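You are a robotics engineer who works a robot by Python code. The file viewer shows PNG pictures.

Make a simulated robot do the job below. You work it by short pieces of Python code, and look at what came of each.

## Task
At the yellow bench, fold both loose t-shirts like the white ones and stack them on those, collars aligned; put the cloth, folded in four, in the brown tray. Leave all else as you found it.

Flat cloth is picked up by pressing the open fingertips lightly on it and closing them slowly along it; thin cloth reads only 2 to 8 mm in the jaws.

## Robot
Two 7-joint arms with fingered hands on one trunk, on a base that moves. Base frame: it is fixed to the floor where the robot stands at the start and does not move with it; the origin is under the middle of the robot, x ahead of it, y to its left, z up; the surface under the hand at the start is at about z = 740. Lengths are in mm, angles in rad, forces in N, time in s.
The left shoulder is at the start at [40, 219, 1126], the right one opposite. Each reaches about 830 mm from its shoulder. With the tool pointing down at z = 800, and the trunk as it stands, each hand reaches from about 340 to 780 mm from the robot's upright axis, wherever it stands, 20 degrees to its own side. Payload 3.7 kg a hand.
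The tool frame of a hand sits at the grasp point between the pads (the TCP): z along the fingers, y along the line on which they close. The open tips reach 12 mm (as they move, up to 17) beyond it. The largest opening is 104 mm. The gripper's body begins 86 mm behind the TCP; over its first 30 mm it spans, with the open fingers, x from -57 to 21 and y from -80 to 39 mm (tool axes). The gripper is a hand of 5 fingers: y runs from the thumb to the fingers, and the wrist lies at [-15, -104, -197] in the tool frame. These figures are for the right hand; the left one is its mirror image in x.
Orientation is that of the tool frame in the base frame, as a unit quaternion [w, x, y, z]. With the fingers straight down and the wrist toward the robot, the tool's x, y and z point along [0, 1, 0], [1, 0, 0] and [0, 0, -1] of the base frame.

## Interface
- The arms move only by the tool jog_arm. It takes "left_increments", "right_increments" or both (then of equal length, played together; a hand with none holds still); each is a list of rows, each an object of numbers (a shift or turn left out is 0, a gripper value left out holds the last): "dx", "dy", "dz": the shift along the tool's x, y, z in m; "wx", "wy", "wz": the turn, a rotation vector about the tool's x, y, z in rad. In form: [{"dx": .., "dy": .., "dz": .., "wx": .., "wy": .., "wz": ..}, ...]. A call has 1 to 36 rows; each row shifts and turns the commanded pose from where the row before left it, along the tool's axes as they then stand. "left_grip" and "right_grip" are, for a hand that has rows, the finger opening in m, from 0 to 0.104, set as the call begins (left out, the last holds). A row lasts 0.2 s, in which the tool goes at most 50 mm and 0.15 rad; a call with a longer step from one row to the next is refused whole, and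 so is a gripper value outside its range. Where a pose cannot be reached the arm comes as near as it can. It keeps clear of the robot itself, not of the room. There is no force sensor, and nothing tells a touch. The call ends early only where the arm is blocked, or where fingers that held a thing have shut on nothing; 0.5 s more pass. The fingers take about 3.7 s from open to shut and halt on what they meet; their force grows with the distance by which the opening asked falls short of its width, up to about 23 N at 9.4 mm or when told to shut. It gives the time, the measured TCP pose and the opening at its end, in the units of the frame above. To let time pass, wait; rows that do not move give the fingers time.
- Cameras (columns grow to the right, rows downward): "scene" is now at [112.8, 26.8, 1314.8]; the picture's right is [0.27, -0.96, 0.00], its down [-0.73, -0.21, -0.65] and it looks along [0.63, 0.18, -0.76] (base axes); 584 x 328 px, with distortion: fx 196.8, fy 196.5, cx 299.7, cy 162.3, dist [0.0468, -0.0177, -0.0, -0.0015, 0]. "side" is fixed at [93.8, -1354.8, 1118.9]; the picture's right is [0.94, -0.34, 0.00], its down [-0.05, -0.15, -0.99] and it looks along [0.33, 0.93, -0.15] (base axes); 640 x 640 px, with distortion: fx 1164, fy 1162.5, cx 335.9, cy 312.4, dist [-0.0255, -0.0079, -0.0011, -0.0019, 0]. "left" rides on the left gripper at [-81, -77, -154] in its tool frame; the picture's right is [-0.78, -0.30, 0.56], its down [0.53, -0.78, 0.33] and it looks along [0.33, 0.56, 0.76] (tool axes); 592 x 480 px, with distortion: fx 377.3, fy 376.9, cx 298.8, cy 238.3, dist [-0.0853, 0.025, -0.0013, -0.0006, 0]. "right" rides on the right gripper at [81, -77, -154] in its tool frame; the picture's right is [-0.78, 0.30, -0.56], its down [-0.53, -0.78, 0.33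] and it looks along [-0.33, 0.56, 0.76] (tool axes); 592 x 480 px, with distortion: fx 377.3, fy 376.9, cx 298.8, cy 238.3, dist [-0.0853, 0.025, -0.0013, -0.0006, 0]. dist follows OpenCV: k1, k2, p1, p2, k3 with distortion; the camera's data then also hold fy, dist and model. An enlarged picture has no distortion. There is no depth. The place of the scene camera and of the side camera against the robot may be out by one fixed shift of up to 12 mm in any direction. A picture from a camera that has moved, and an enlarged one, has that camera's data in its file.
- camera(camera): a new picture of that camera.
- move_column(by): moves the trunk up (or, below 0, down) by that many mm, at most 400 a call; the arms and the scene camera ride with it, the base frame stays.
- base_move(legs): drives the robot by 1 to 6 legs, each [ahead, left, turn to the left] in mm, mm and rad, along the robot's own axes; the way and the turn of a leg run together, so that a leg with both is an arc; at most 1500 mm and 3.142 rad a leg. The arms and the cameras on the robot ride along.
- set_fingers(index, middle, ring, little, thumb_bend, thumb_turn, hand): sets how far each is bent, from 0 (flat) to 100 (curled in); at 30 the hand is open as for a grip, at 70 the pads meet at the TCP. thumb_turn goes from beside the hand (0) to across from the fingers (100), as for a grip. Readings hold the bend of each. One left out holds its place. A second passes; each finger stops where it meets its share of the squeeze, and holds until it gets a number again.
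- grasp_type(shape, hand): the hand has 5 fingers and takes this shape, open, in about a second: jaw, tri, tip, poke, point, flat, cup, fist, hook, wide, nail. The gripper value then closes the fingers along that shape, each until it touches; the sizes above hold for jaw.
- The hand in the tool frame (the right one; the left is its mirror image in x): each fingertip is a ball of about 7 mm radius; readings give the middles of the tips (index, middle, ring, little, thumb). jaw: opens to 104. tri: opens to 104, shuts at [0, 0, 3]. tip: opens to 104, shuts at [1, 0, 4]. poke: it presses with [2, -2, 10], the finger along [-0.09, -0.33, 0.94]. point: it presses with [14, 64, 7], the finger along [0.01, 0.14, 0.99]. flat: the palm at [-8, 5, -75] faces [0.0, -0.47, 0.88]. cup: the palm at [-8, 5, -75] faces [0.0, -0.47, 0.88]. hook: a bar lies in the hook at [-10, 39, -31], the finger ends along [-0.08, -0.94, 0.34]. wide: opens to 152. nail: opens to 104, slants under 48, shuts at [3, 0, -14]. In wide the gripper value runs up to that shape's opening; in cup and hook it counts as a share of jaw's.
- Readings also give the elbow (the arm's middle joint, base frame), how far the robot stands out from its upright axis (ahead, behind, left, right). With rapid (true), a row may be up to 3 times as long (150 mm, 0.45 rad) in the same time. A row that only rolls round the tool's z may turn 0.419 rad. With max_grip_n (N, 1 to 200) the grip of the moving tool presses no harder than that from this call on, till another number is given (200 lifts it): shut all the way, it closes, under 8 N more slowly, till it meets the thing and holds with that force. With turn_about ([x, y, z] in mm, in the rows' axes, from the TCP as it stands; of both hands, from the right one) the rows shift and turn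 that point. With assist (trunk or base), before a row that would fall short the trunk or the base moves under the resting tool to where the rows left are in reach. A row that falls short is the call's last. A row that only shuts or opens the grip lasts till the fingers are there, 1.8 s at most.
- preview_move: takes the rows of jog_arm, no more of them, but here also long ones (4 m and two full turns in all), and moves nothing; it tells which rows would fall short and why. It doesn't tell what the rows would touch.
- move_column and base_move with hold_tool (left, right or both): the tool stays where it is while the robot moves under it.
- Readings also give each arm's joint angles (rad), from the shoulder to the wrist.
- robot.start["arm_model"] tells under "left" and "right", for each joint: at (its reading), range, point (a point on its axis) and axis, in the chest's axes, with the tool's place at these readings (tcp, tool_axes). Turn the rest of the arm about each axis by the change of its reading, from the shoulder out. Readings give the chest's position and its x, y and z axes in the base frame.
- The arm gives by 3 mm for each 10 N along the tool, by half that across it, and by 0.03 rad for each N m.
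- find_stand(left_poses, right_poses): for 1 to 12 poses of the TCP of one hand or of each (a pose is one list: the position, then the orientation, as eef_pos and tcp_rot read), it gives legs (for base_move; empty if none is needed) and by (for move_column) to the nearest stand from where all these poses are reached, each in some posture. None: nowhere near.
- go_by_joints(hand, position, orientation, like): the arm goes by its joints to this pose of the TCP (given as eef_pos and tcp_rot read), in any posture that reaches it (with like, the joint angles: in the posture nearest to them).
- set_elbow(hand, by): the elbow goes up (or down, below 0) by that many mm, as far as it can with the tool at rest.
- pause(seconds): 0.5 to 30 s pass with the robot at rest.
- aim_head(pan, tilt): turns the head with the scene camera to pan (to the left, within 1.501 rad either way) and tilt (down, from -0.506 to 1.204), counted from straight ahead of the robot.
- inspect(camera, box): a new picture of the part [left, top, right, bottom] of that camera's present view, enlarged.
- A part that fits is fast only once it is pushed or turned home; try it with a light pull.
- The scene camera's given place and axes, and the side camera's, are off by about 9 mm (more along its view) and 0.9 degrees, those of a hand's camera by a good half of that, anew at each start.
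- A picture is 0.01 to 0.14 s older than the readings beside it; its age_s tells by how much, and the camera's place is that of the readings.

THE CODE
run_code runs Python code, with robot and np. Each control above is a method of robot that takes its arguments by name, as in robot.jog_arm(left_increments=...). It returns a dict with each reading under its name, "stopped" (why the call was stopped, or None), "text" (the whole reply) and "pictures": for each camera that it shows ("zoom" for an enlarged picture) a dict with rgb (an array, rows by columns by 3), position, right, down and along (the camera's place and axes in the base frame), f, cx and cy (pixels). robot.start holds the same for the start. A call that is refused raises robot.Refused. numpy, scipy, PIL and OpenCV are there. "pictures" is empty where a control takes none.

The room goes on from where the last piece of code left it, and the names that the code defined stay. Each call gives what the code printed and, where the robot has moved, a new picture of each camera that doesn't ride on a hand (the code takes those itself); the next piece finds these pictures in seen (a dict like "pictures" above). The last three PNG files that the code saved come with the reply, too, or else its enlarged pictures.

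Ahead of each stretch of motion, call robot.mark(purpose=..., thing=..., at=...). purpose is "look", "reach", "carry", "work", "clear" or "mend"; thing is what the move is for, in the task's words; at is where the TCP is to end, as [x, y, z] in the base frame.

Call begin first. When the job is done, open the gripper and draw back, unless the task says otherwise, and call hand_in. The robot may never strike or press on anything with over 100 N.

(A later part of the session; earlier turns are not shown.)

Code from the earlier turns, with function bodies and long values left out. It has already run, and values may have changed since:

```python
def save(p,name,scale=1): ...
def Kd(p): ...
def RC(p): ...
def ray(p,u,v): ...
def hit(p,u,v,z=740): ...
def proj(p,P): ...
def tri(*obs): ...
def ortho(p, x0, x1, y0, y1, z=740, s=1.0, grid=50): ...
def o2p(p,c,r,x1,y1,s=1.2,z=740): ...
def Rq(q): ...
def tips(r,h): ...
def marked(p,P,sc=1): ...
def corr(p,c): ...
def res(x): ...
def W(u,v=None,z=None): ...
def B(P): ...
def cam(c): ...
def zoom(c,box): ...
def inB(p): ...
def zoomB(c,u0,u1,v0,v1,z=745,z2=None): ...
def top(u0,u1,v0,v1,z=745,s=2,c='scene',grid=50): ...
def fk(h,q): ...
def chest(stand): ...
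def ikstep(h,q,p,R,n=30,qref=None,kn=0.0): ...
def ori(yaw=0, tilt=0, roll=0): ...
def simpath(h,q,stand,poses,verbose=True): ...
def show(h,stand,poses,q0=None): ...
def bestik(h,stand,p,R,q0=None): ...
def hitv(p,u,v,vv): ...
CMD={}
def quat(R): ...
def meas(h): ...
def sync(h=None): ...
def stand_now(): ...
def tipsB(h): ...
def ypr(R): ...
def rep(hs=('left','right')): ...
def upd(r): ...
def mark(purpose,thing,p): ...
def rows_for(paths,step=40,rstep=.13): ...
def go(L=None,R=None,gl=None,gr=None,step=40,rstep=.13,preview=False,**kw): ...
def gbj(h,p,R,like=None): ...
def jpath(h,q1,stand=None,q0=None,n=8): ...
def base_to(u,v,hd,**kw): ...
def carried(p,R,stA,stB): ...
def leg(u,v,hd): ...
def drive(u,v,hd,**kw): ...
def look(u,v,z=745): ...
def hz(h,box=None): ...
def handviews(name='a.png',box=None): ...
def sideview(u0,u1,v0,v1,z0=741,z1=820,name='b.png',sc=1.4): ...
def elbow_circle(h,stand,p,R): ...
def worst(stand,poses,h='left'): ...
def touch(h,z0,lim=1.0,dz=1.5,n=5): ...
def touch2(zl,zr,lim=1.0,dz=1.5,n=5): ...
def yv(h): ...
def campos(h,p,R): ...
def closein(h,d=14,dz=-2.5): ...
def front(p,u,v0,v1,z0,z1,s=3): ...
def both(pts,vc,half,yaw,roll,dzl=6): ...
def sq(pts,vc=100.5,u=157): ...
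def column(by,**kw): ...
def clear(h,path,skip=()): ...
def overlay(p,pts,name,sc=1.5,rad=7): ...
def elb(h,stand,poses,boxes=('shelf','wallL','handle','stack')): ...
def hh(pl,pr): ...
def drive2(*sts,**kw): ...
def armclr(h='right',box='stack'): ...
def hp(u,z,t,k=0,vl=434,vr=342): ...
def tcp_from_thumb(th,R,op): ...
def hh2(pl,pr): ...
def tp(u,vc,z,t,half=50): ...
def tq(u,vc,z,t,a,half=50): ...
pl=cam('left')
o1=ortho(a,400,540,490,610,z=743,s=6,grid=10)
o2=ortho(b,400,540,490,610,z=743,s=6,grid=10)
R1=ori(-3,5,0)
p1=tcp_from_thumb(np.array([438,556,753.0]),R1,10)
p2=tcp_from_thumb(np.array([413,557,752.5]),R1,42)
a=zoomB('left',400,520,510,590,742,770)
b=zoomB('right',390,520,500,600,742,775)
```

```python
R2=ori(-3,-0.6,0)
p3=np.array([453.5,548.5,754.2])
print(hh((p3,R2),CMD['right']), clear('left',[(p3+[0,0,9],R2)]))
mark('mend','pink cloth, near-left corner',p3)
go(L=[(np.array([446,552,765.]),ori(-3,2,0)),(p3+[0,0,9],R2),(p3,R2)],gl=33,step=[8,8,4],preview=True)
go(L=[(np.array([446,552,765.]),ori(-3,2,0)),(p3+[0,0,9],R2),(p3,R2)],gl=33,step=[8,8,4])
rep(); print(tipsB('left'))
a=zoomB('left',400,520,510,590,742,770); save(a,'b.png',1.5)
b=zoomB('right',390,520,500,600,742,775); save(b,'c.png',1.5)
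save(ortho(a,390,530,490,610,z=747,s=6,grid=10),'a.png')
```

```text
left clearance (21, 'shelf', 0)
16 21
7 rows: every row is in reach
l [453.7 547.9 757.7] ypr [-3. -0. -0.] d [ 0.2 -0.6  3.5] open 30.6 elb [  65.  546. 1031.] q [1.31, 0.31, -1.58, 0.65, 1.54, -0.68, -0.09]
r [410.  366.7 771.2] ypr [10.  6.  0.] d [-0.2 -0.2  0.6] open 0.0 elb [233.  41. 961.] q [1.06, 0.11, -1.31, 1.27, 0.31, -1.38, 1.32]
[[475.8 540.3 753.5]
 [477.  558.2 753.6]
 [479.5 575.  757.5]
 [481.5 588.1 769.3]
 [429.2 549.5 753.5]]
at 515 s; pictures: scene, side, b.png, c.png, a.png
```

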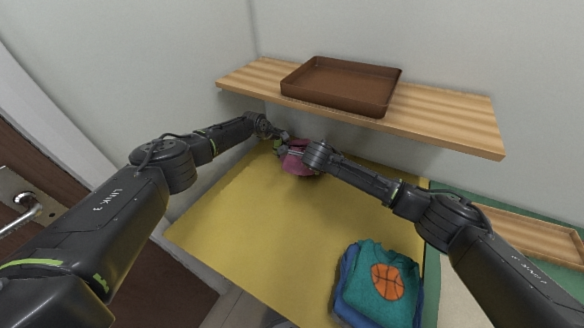

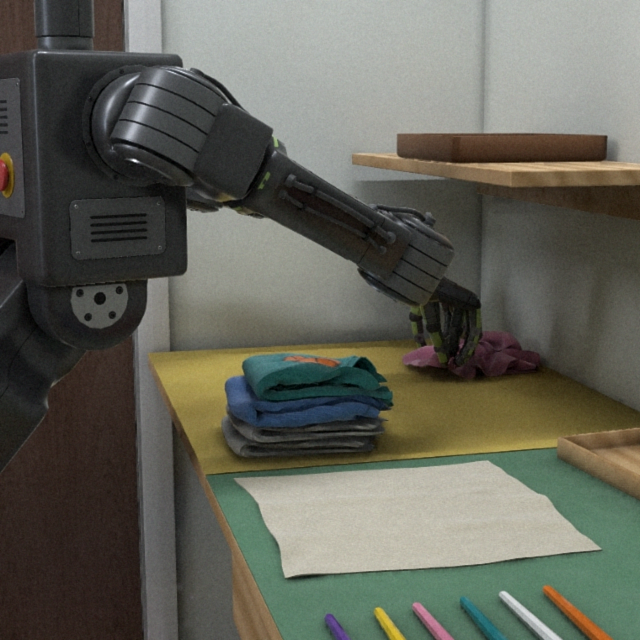

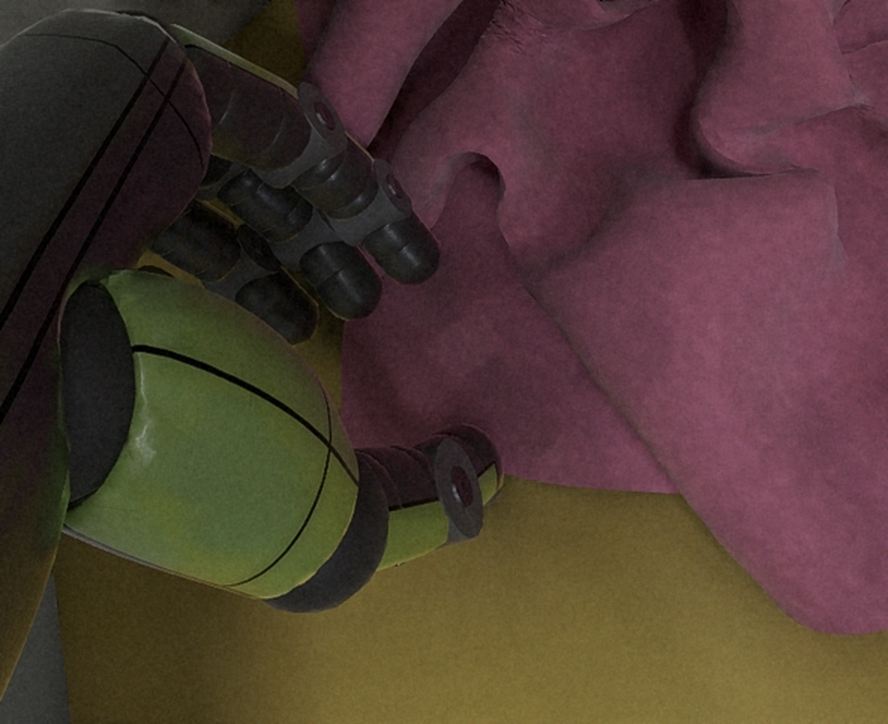

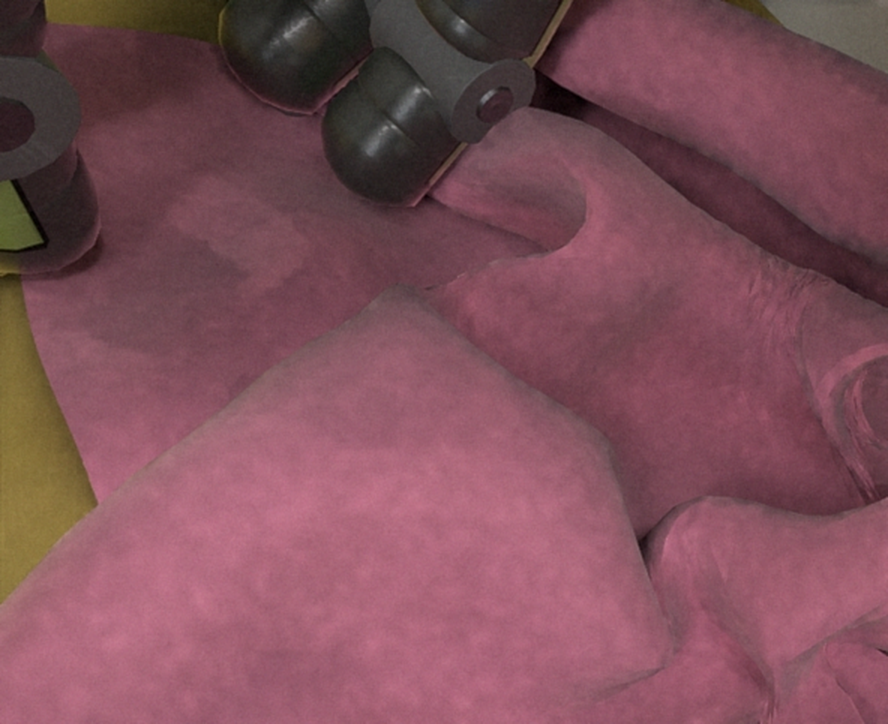

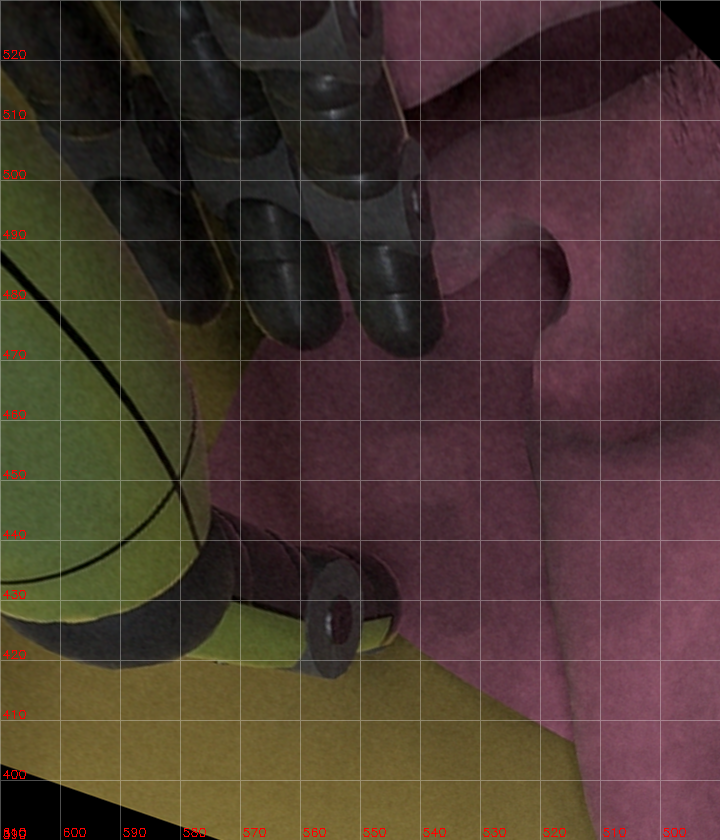

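```python
R2=ori(-3,0.0,0)
pc=CMD['left'][0].copy()
mark('reach','pink cloth, near-left corner',pc)
try:
    go(L=[(pc+[0,0,0.2],R2),(pc+[-1,0,0.6],R2)],gl=0,step=[0.1,0.15],max_grip_n=10)
except Exception as e: print('ERR',e)
rep(); print(tipsB('left'))
a=zoomB('left',400,520,510,590,742,770); save(a,'b.png',1.5)
b=zoomB('right',390,520,500,600,742,775); save(b,'c.png',1.5)
```

```text
l [452.8 547.8 758.4] ypr [-3.  0. -0.] d [ 0.3 -0.7  3.6] open 0.0 elb [  64.  547. 1031.] q [1.31, 0.32, -1.58, 0.66, 1.54, -0.68, -0.08]
r [409.8 366.8 771.4] ypr [10.  6.  0.] d [-0.4 -0.1  0.8] open 0.0 elb [233.  41. 961.] q [1.06, 0.11, -1.31, 1.27, 0.31, -1.38, 1.32]
[[456.2 540.3 753.3]
 [455.8 558.5 754.9]
 [454.8 575.1 756.4]
 [455.5 590.2 770.3]
 [443.9 547.9 754.8]]
at 518 s; pictures: scene, side, b.png, c.png
```

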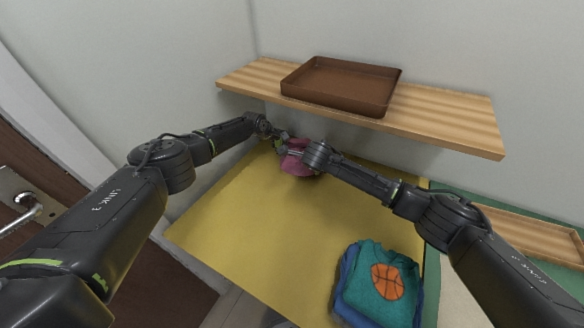

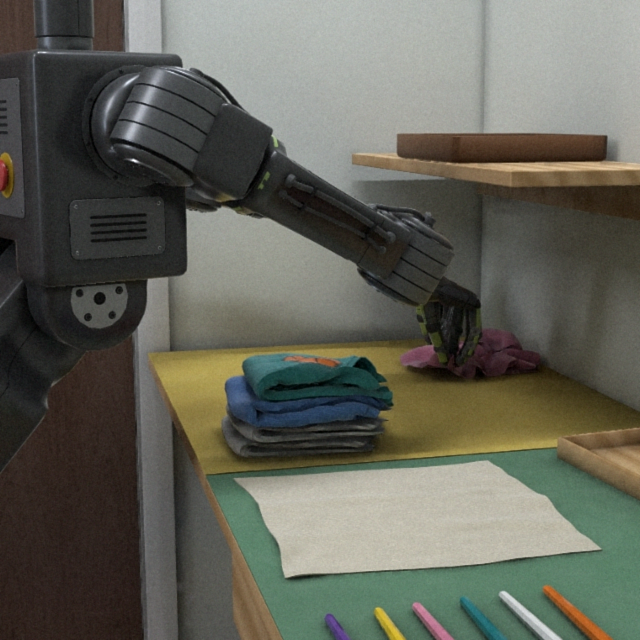

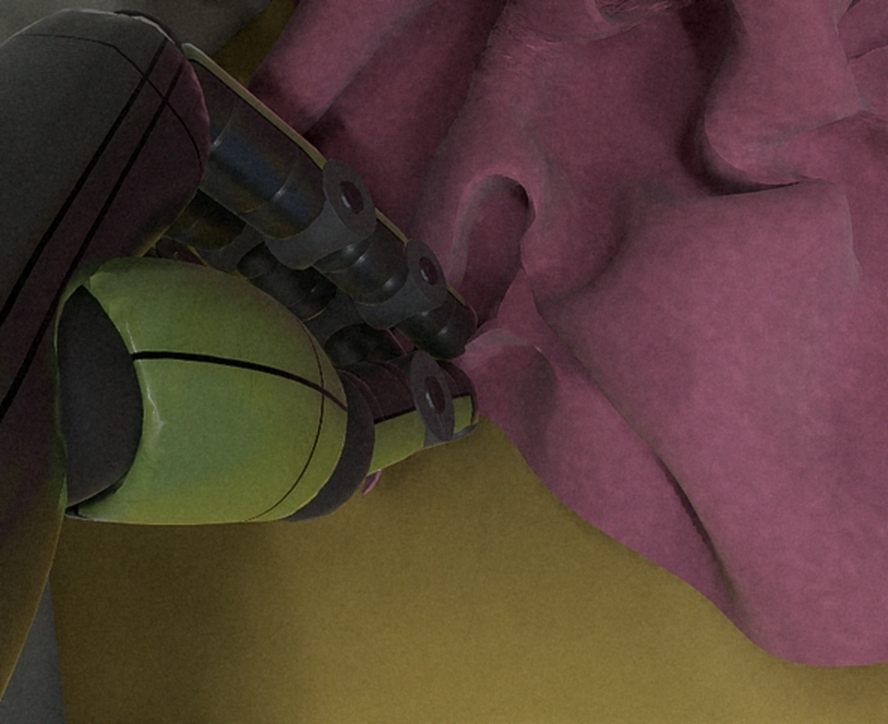

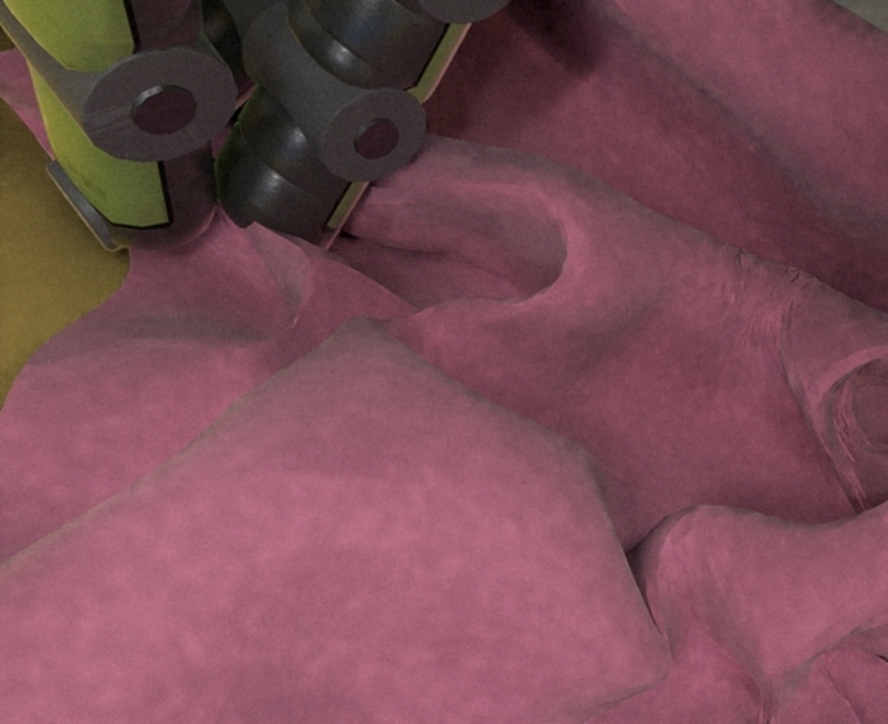

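```python
mark('work','pink cloth',[450,548,773])
go(L=[(np.array([450,548,773.]),ori(-3,2,0))],step=7)
rep(); print(tipsB('left'))
a=hz('left'); save(a,'b.png',1.5)
b=zoomB('right',390,520,500,600,742,785); save(b,'c.png',1.5)
```

```text
l [448.5 547.7 772.4] ypr [-3.  2. -0.] d [-1.5 -0.3 -0.6] open 0.0 elb [  53.  568. 1044.] q [1.35, 0.39, -1.65, 0.81, 1.52, -0.63, 0.03]
r [409.9 367.  771.3] ypr [10.  6.  0.] d [-0.3  0.1  0.7] open 0.0 elb [233.  41. 961.] q [1.06, 0.11, -1.31, 1.27, 0.31, -1.38, 1.33]
[[453.5 539.9 768.1]
 [451.6 558.4 769. ]
 [450.6 575.  770.4]
 [450.8 590.1 784.3]
 [440.5 547.8 767.8]]
at 519 s; pictures: scene, side, b.png, c.png
```

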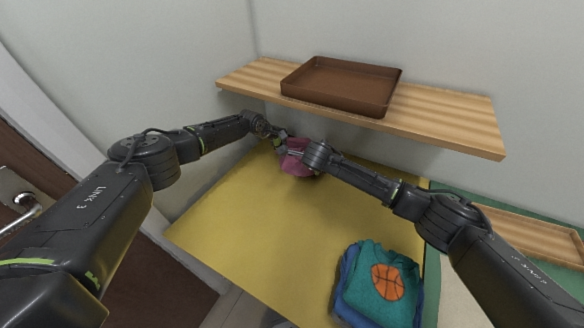

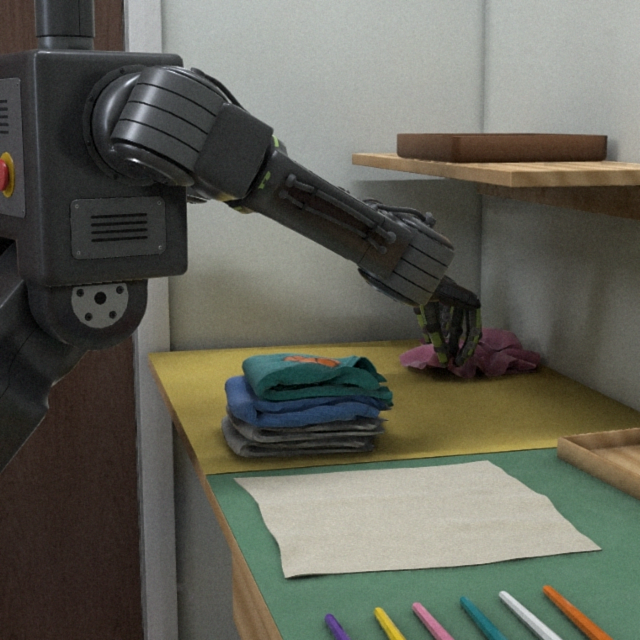

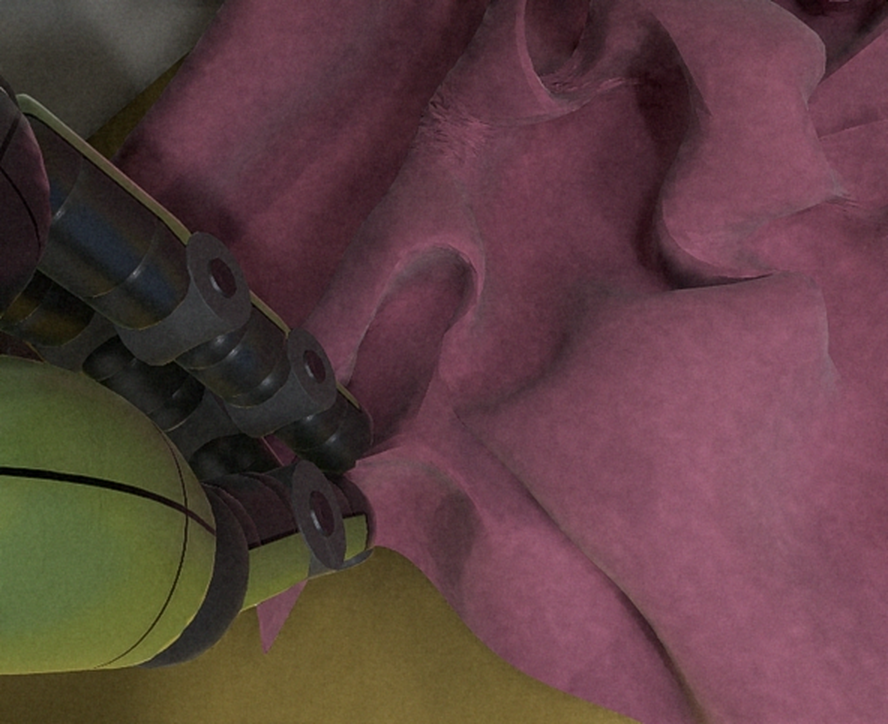

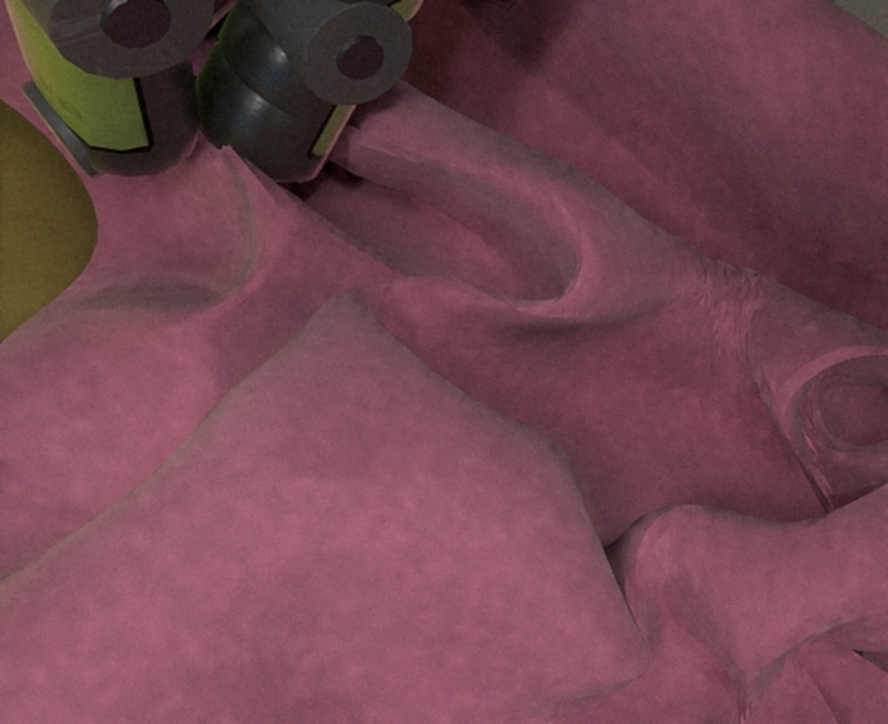

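```python
st0=stand_now(); print(st0)
st1=(-410,70,21,st0[3])
for t in np.linspace(0,1,6):
    st=tuple(np.array(st0)*(1-t)+np.array(st1)*t)
    L=carried(*CMD['left'][:2],st0,st); Rr=carried(*CMD['right'][:2],st0,st)
    print(np.round(st), np.round(L[0]), np.round(Rr[0]), clear('right',[Rr]))
for st in [(-410,70,21,1110),(-410,70,21,1200),(-300,70,21,1130),(-220,60,21,1130),(-185,45,23,1130)]:
    print(st, worst(st,[(np.array([20,535,1080.]),ori(0,45,0)),(np.array([-30,535,1000.]),ori(0,35,0)),(np.array([150,535,880.]),ori(0,15,0)),(np.array([330,535,770.]),ori(0,5,0)),(np.array([60,535,760.]),ori(0,0,0))]))
    print('   R', worst(st,[(np.array([20,285,1080.]),ori(10,45,0)),(np.array([-30,285,1000.]),ori(10,35,0)),(np.array([150,285,880.]),ori(10,15,0)),(np.array([330,285,770.]),ori(10,5,0)),(np.array([60,285,760.]),ori(10,0,0))],h='right'))
```

```text
(np.float64(-145.19995390648884), np.float64(151.41250276785084), np.float64(20.350053604375443), np.float64(1110.2))
right clearance (41, 'shelf', 0)
[-145.  151.   20. 1110.] [450. 548. 773.] [410. 367. 771.] 41
right clearance (47, 'shelf', 0)
[-198.  135.   20. 1110.] [396. 533. 773.] [357. 352. 771.] 47
right clearance (48, 'bench', 0)
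[-251.  119.   21. 1110.] [342. 518. 773.] [303. 337. 771.] 48
right clearance (48, 'bench', 0)
[-304.  103.   21. 1110.] [288. 503. 773.] [250. 322. 771.] 48
right clearance (48, 'bench', 0)
[-357.   86.   21. 1110.] [235. 488. 773.] [196. 307. 771.] 48
right clearance (46, 'stack', 0)
[-410.   70.   21. 1110.] [181. 473. 773.] [143. 292. 771.] 46
(-410, 70, 21, 1110) [(604, 371), (598, 346), (560, 527), (422, 729), (571, 510)]
   R [(149, 373), (126, 365), (195, 477), (70, 649), (196, 479)]
(-410, 70, 21, 1200) [(604, 374), (602, 360), (546, 545), (422, 753), (547, 544)]
   R [(152, 376), (153, 378), (192, 498), (70, 676), (189, 514)]
(-300, 70, 21, 1130) [(571, 303), (552, 288), (599, 440), (423, 635), (600, 434)]
   R [(87, 356), (109, 361), (186, 421), (154, 572), (190, 437)]
(-220, 60, 21, 1130) [(507, 282), (484, 277), (595, 388), (514, 572), (595, 391)]
   R [(123, 375), (144, 387), (153, 401), (176, 527), (171, 427)]
(-185, 45, 23, 1130) [(471, 293), (458, 291), (575, 382), (519, 558), (577, 388)]
   R [(136, 396), (151, 412), (131, 402), (172, 511), (158, 432)]
at 519 s; pictures: none, as the robot has not moved
```

```python
st1=(-410,45,25,st0[3])
for t in np.linspace(0,1,5):
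    st=tuple(np.array(st0)*(1-t)+np.array(st1)*t)
    L=carried(*CMD['left'][:2],st0,st); Rr=carried(*CMD['right'][:2],st0,st)
    c=clear('right',[Rr]); print(np.round(st), np.round(L[0]), np.round(Rr[0]), c); assert c>20
mark('carry','pink cloth',L[0])
drive(*st1[:3])
rep(); print(stand_now())
handviews('a.png')
```

```text
right clearance (41, 'shelf', 0)
[-145.  151.   20. 1110.] [450. 548. 773.] [410. 367. 771.] 41
right clearance (48, 'bench', 0)
[-211.  125.   22. 1110.] [376. 533. 773.] [339. 352. 771.] 48
right clearance (48, 'bench', 0)
[-278.   98.   23. 1110.] [301. 519. 773.] [269. 336. 771.] 48
right clearance (48, 'bench', 0)
[-344.   72.   24. 1110.] [226. 504. 773.] [197. 321. 771.] 48
right clearance (48, 'bench', 0)
[-410.   45.   25. 1110.] [151. 489. 773.] [126. 305. 771.] 48
stand [-412.7   47.    24.6 1110.1] None [740.0, 370.0, 390.0, 300.0]
l [148.4 488.4 772.7] ypr [ 2.  2. -0.] d [0. 0. 0.] open 0.0 elb [-248.  477. 1044.] q [1.35, 0.39, -1.65, 0.81, 1.51, -0.63, 0.04]
r [124.  305.  770.7] ypr [14.  6.  0.] d [0. 0. 0.] open 0.0 elb [-27. -34. 961.] q [1.06, 0.11, -1.31, 1.27, 0.31, -1.38, 1.33]
(np.float64(-412.7137602140278), np.float64(47.04156124267085), np.float64(24.589941288343535), np.float64(1110.1))
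at 521 s; pictures: scene, side, a.png
```

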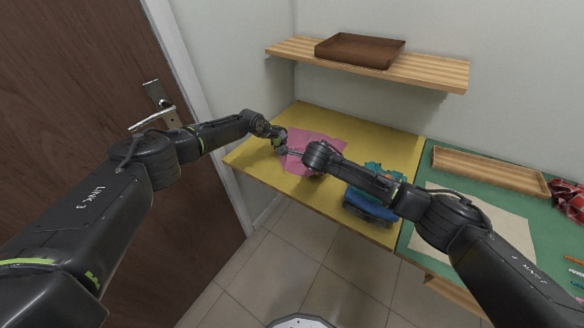

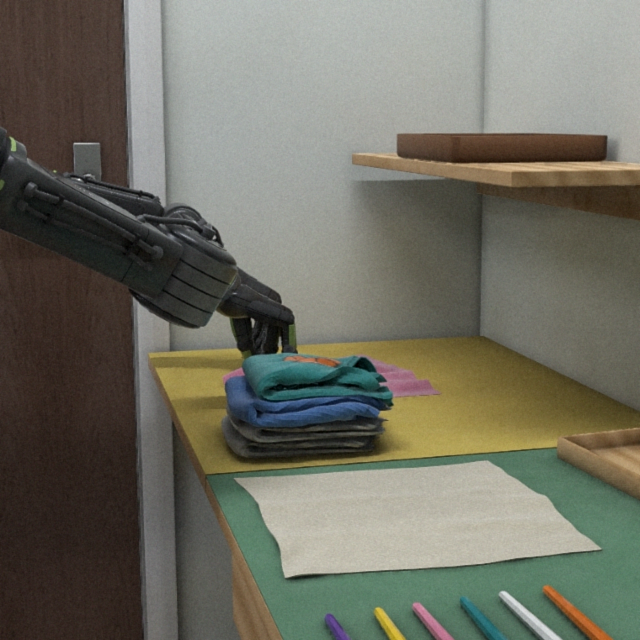

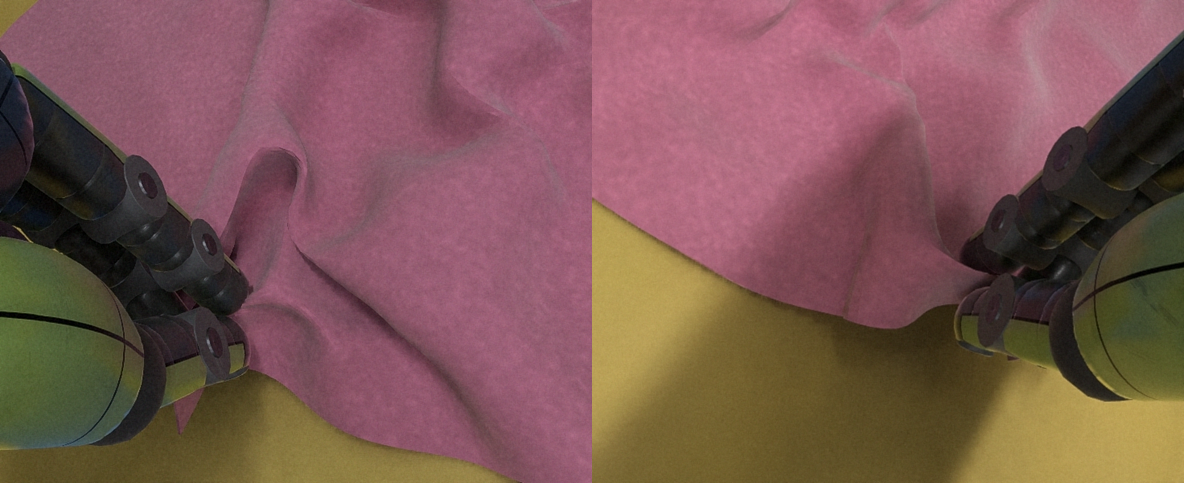

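```python
s=zoomB('scene',60,460,220,600,741,790); save(s,'a.png',1.8)
o=ortho(s,50,480,200,640,z=743,s=2,grid=50)
pl=inB(cam('left')); pr=inB(cam('right'))
o1=ortho(pl,50,480,200,640,z=747,s=2,grid=50); o2=ortho(pr,50,480,200,640,z=742,s=2,grid=50)
save(o,'b.png'); save(np.hstack([o1,o2]),'c.png')
```

```text
at 521 s; pictures: a.png, b.png, c.png
```

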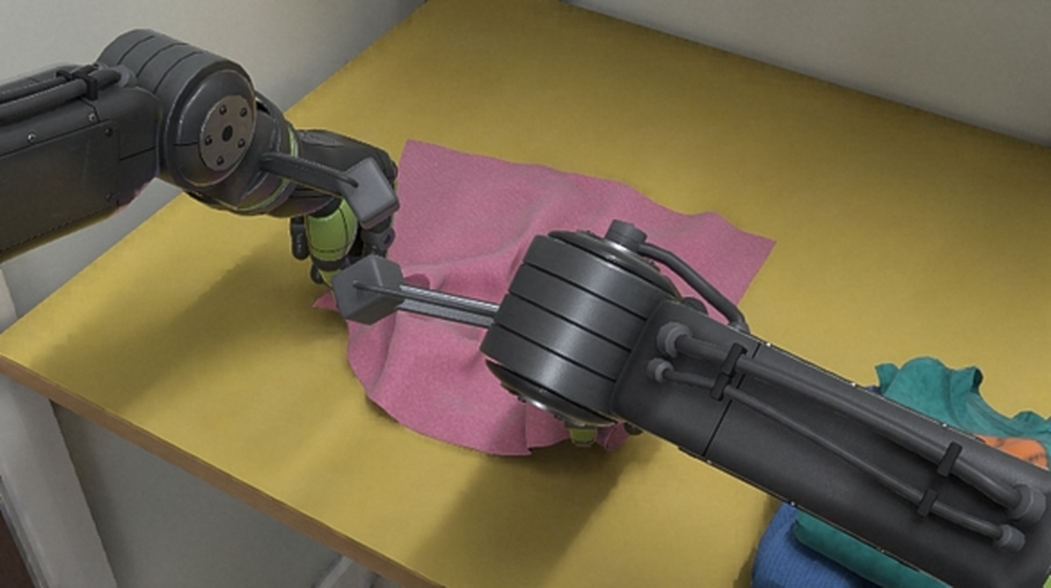

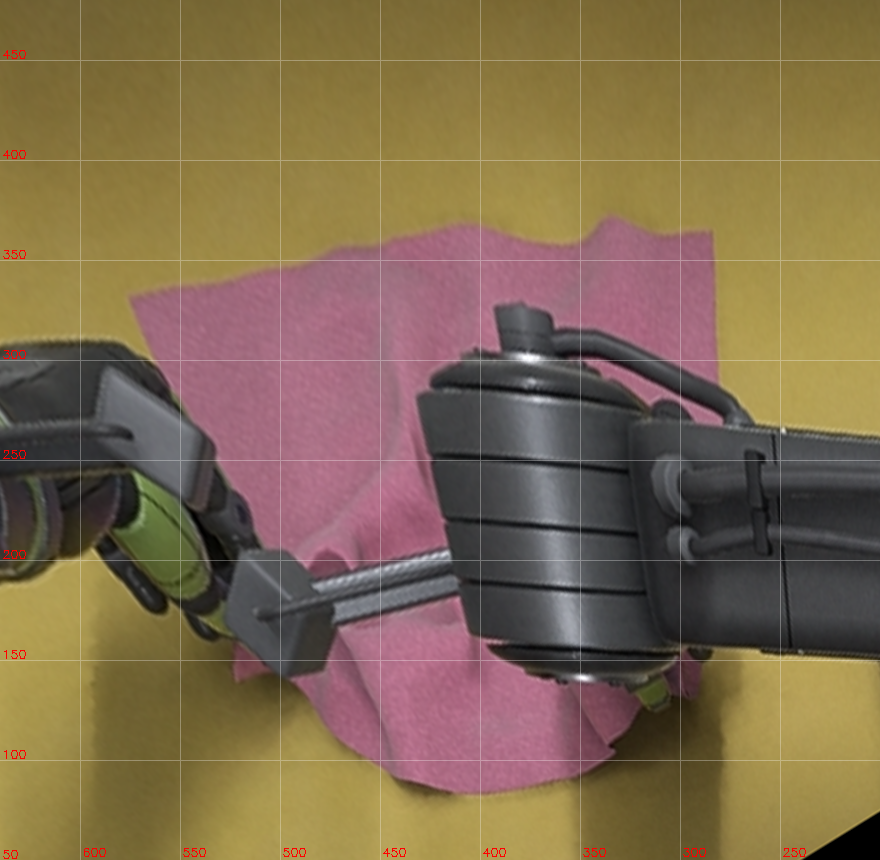

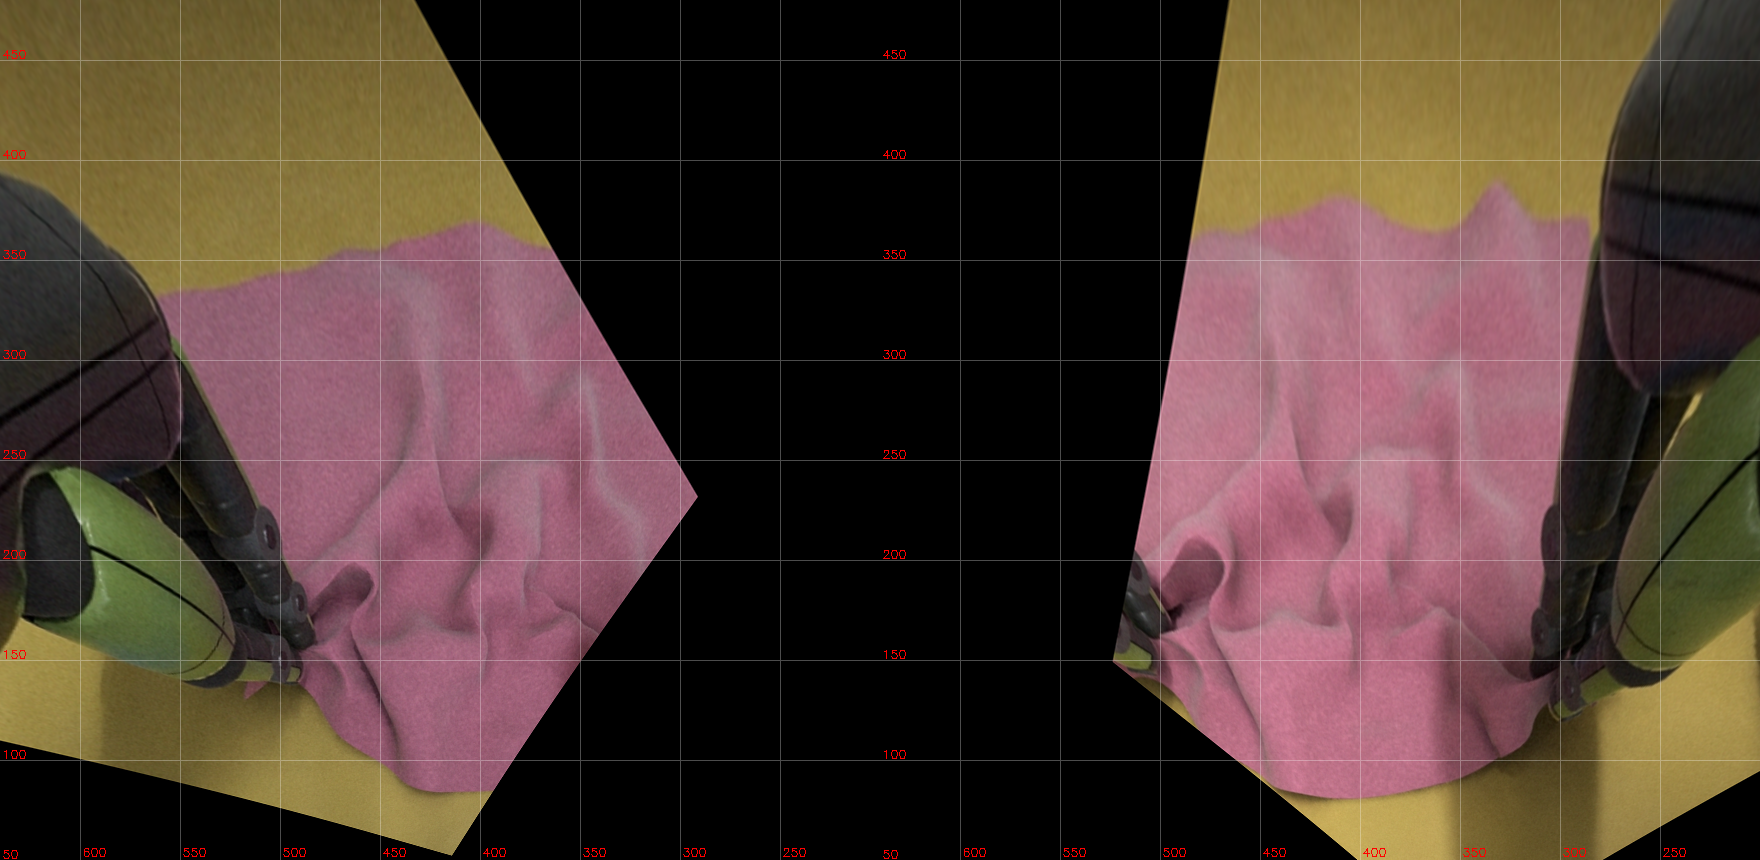

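```python
am=robot.start['arm_model']['left']
try:
    print([np.round(j['range'],2).tolist() for j in am['joints']])
except Exception as e: print(am.keys())
def pair(c,a,w,tilt,yl=0,yr=10,rl=0,rr=0,dzl=5):
    a_=np.radians(a); l=np.array([-np.sin(a_),np.cos(a_),0]); c=np.array(c,float)
    return (c+l*w/2+[0,0,dzl],ori(a+yl,tilt,rl)),(c-l*w/2,ori(a+yr,tilt,rr))
seq=[pair((115,412,800),-9,225,8,8,18),pair((80,420,900),-10,238,20,8,18),pair((40,430,1030),-11,240,35,8,18)]
seq2=[pair((85,421,1000),-11,240,33,8,18),pair((140,410,930),-11,240,30,8,18),pair((175,404,860),-11,240,28,8,18)]
st=stand_now()
print(worst(st,[s[0] for s in seq+seq2])); print(worst(st,[s[1] for s in seq+seq2],h='right'))
print(elb('left',st,[s[0] for s in seq+seq2]))
print([hh(*s) for s in seq+seq2])
clear('left',[s[0] for s in seq+seq2]); clear('right',[s[1] for s in seq+seq2])
go(L=[s[0] for s in seq+seq2],R=[s[1] for s in seq+seq2],step=35,preview=True)
```

```text
dict_keys(['at', 'range', 'point', 'axis', 'slides', 'tcp', 'tool_axes'])
[(512, 562), (557, 505), (576, 458), (566, 489), (539, 534), (501, 574)]
[(180, 496), (169, 447), (142, 425), (158, 432), (175, 453), (180, 481)]
[('handle', 150, 562), ('wallL', 143, 505), ('wallL', 124, 458), ('wallL', 134, 489), ('handle', 148, 534), ('handle', 155, 574)]
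[27, 43, 49, 48, 48, 47]
left clearance (29, 'handle', 1)
right clearance (54, 'bench', 0)
18 rows: every row is in reach
at 521 s; pictures: scene, side
```

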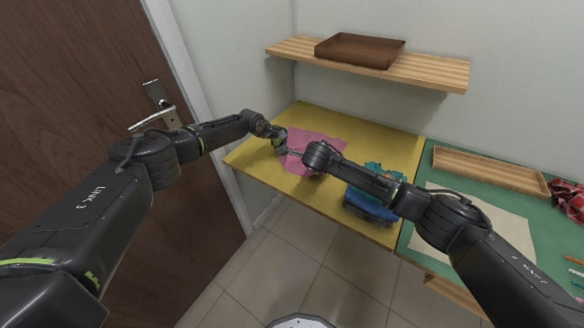

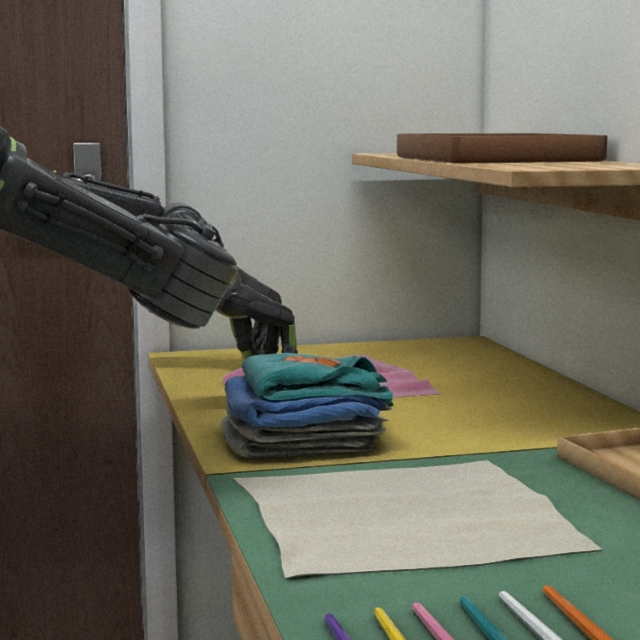

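```python
seq=[pair((120,404,800),-9,218,8,10,18),pair((90,410,890),-10,230,20,11,18)]
assert clear('left',[s[0] for s in seq])>25 and clear('right',[s[1] for s in seq])>20
mark('work','pink cloth',seq[-1][0][0])
go(L=[s[0] for s in seq],R=[s[1] for s in seq],step=25)
rep()
handviews('a.png')
s=zoomB('scene',40,400,240,600,741,900); save(s,'b.png',1.6)
```

```text
left clearance (50, 'handle', 1)
right clearance (54, 'bench', 0)
l [109.5 523.9 895.7] ypr [ 1. 20. -0.] d [-0.5  0.6  0.7] open 0.0 elb [-348.  553. 1086.] q [1.47, 0.8, -1.62, 1.36, 1.24, -0.47, 0.34]
r [ 69.2 297.1 890.2] ypr [ 8. 20. -0.] d [-0.8  0.3  0.2] open 0.0 elb [-18. -22. 988.] q [1.16, 0.09, -1.34, 1.65, 0.14, -1.84, 1.49]
at 523 s; pictures: scene, side, a.png, b.png
```

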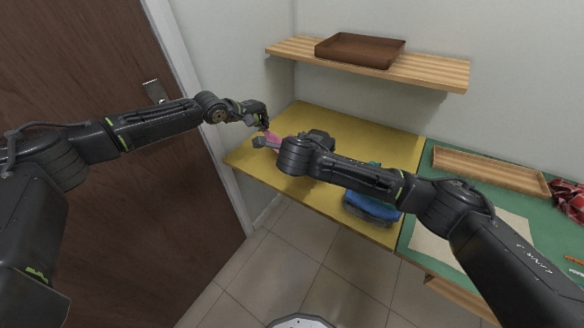

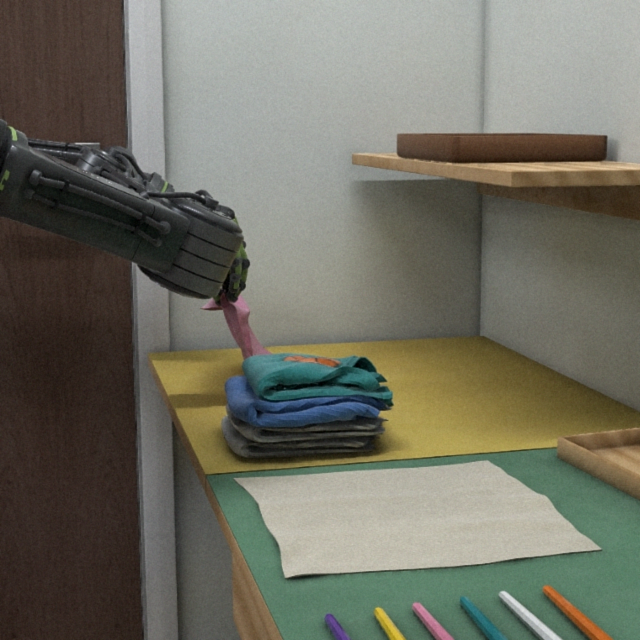

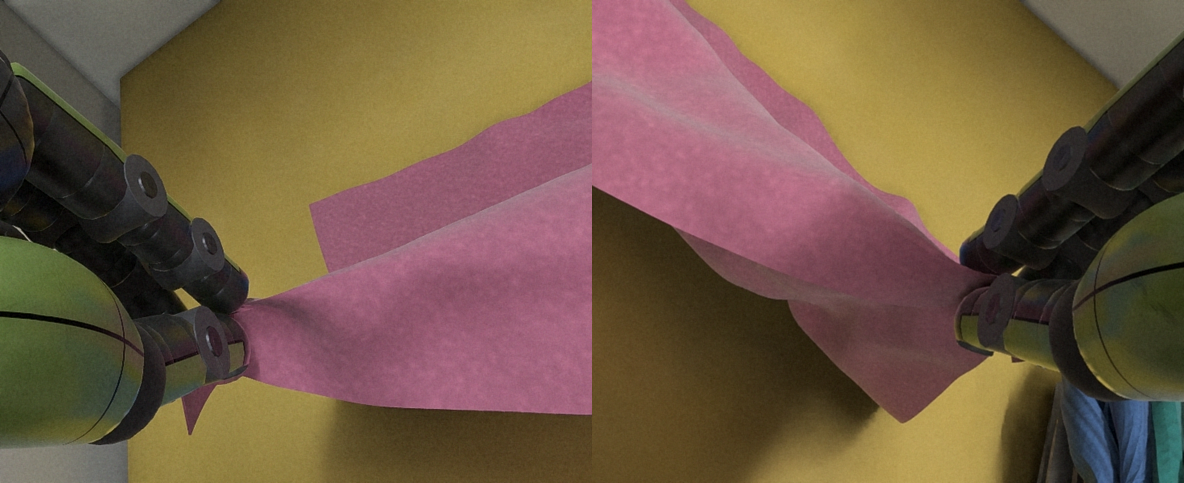

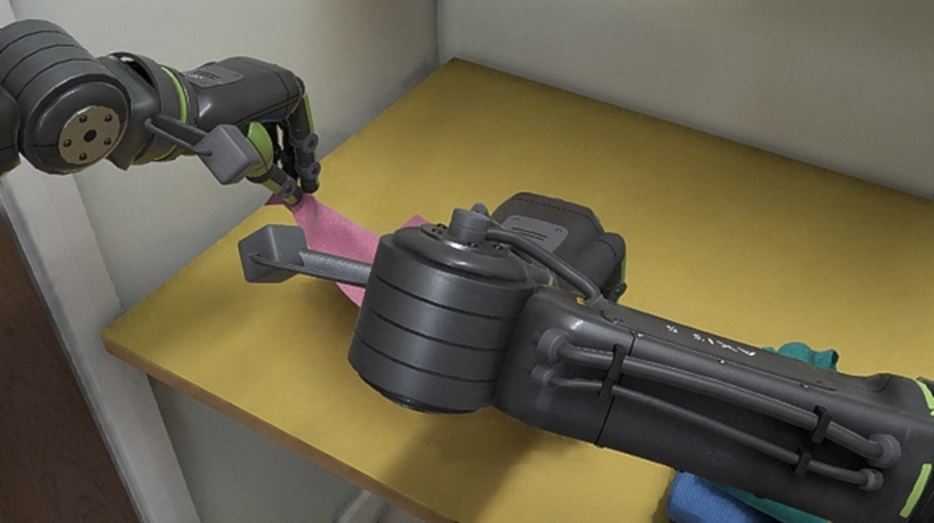

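```python
seq=[pair((62,415,965),-10,235,28,11,20),pair((45,418,1035),-10,237,35,11,22)]
assert clear('left',[s[0] for s in seq])>25 and clear('right',[s[1] for s in seq])>20
mark('work','pink cloth',seq[-1][0][0])
go(L=[s[0] for s in seq],R=[s[1] for s in seq],step=25)
rep()
handviews('a.png')
sideview(-20,250,260,560,741,1060,name='b.png')
```

```text
left clearance (49, 'handle', 0)
right clearance (118, 'stack', 0)
l [  64.7  534.8 1040.4] ypr [ 1. 35. -0.] d [-0.9  0.1  0.4] open 0.0 elb [-426.  576. 1117.] q [1.59, 1.06, -1.5, 1.67, 1.14, -0.44, 0.47]
r [  23.2  301.7 1035.6] ypr [12. 35. -0.] d [-1.2  0.4  0.6] open 0.0 elb [  -2.    1. 1132.] q [1.63, 0.04, -1.54, 1.86, 0.4, -2.01, 1.7]
at 526 s; pictures: scene, side, a.png, b.png
```

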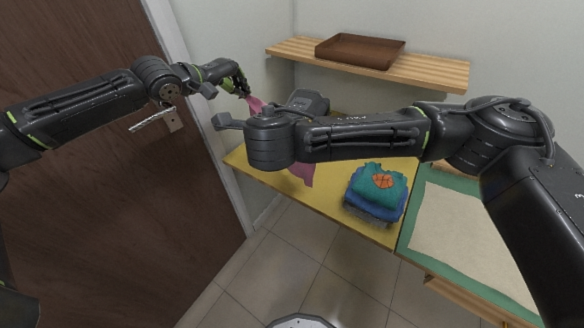

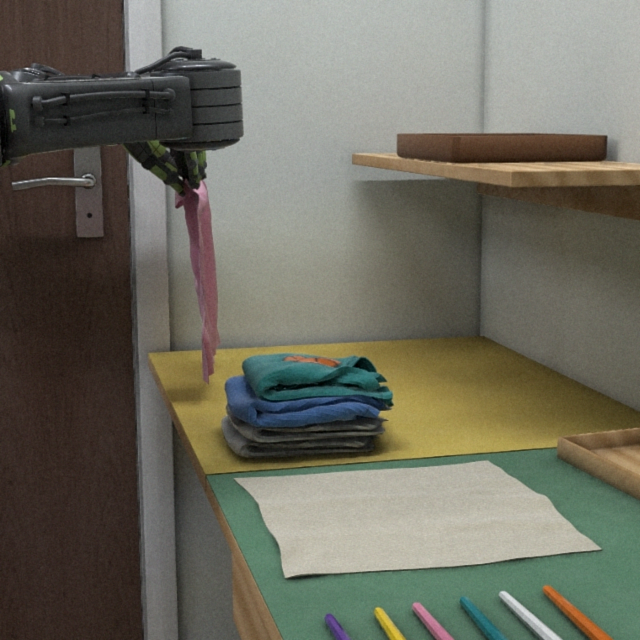

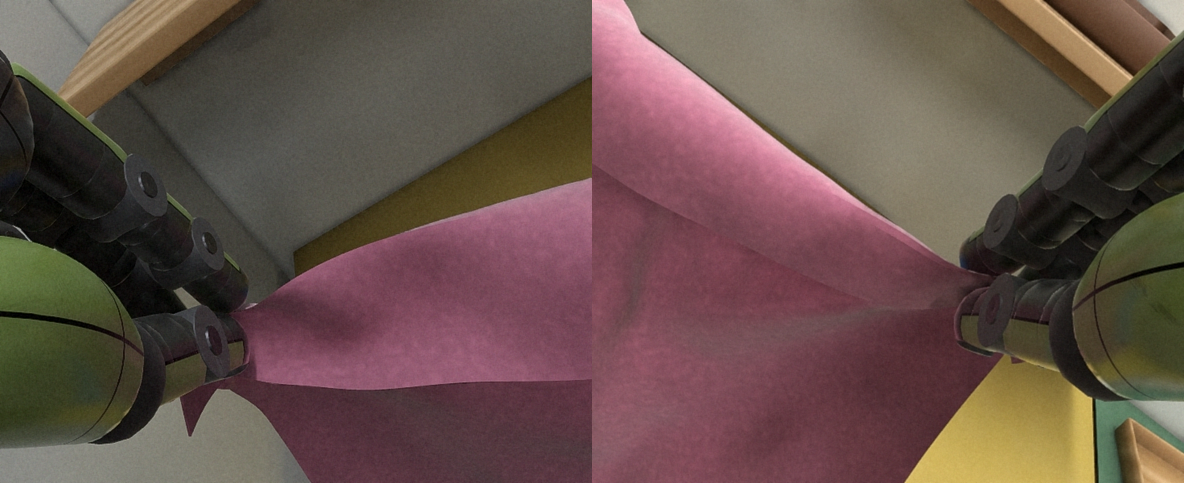

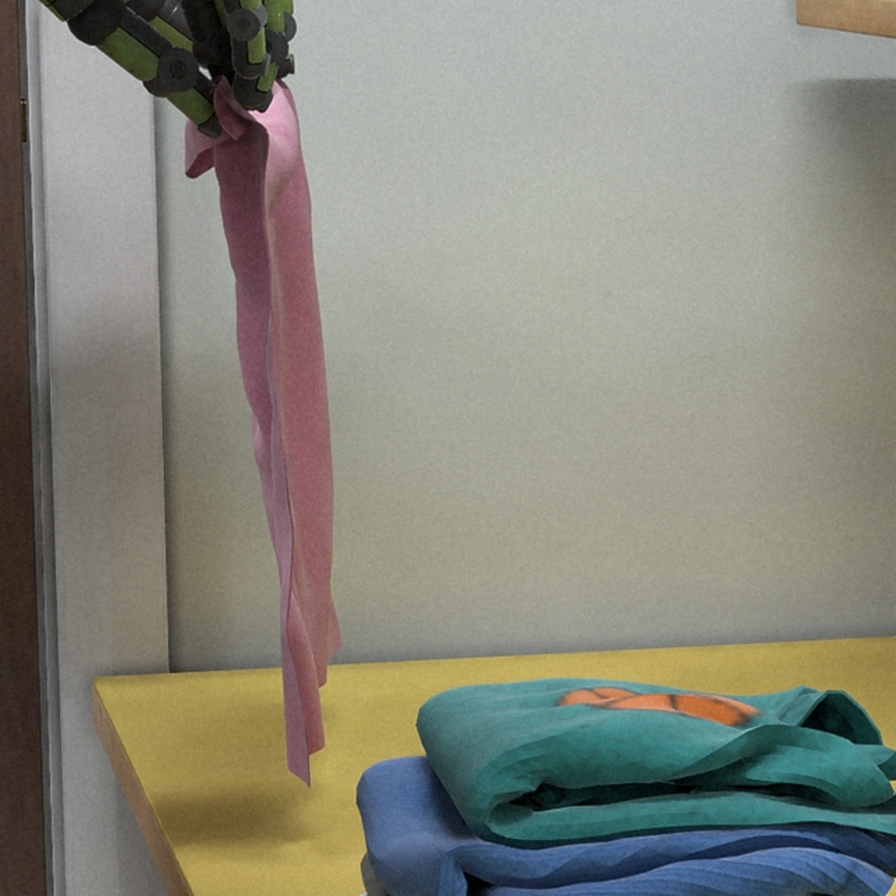

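```python
sv=sideview(-20,250,260,560,741,1060,name='b.png')
print(hitv(sv,310/1.4,785/1.4,277), hitv(sv,341/1.4,648/1.4,570))
print('tips',hitv(sv,210/1.4,130/1.4,301), tipsB('right')[4])
s=zoomB('scene',0,120,240,600,741,900); save(s,'a.png',1.6)
print(np.round(am['range'],2).tolist())
```

```text
[ 45.5 277.  776.4] [101.2 570.  771.5]
tips [  15.8  301.  1022.2] [  18.   300.6 1025.5]
[[-1.15, 2.97], [-0.4, 2.57], [-2.57, 2.57], [0.03, 2.51], [-2.86, 2.86], [-2.01, 2.01], [-3.0, 3.0]]
at 528 s; pictures: b.png, a.png
```

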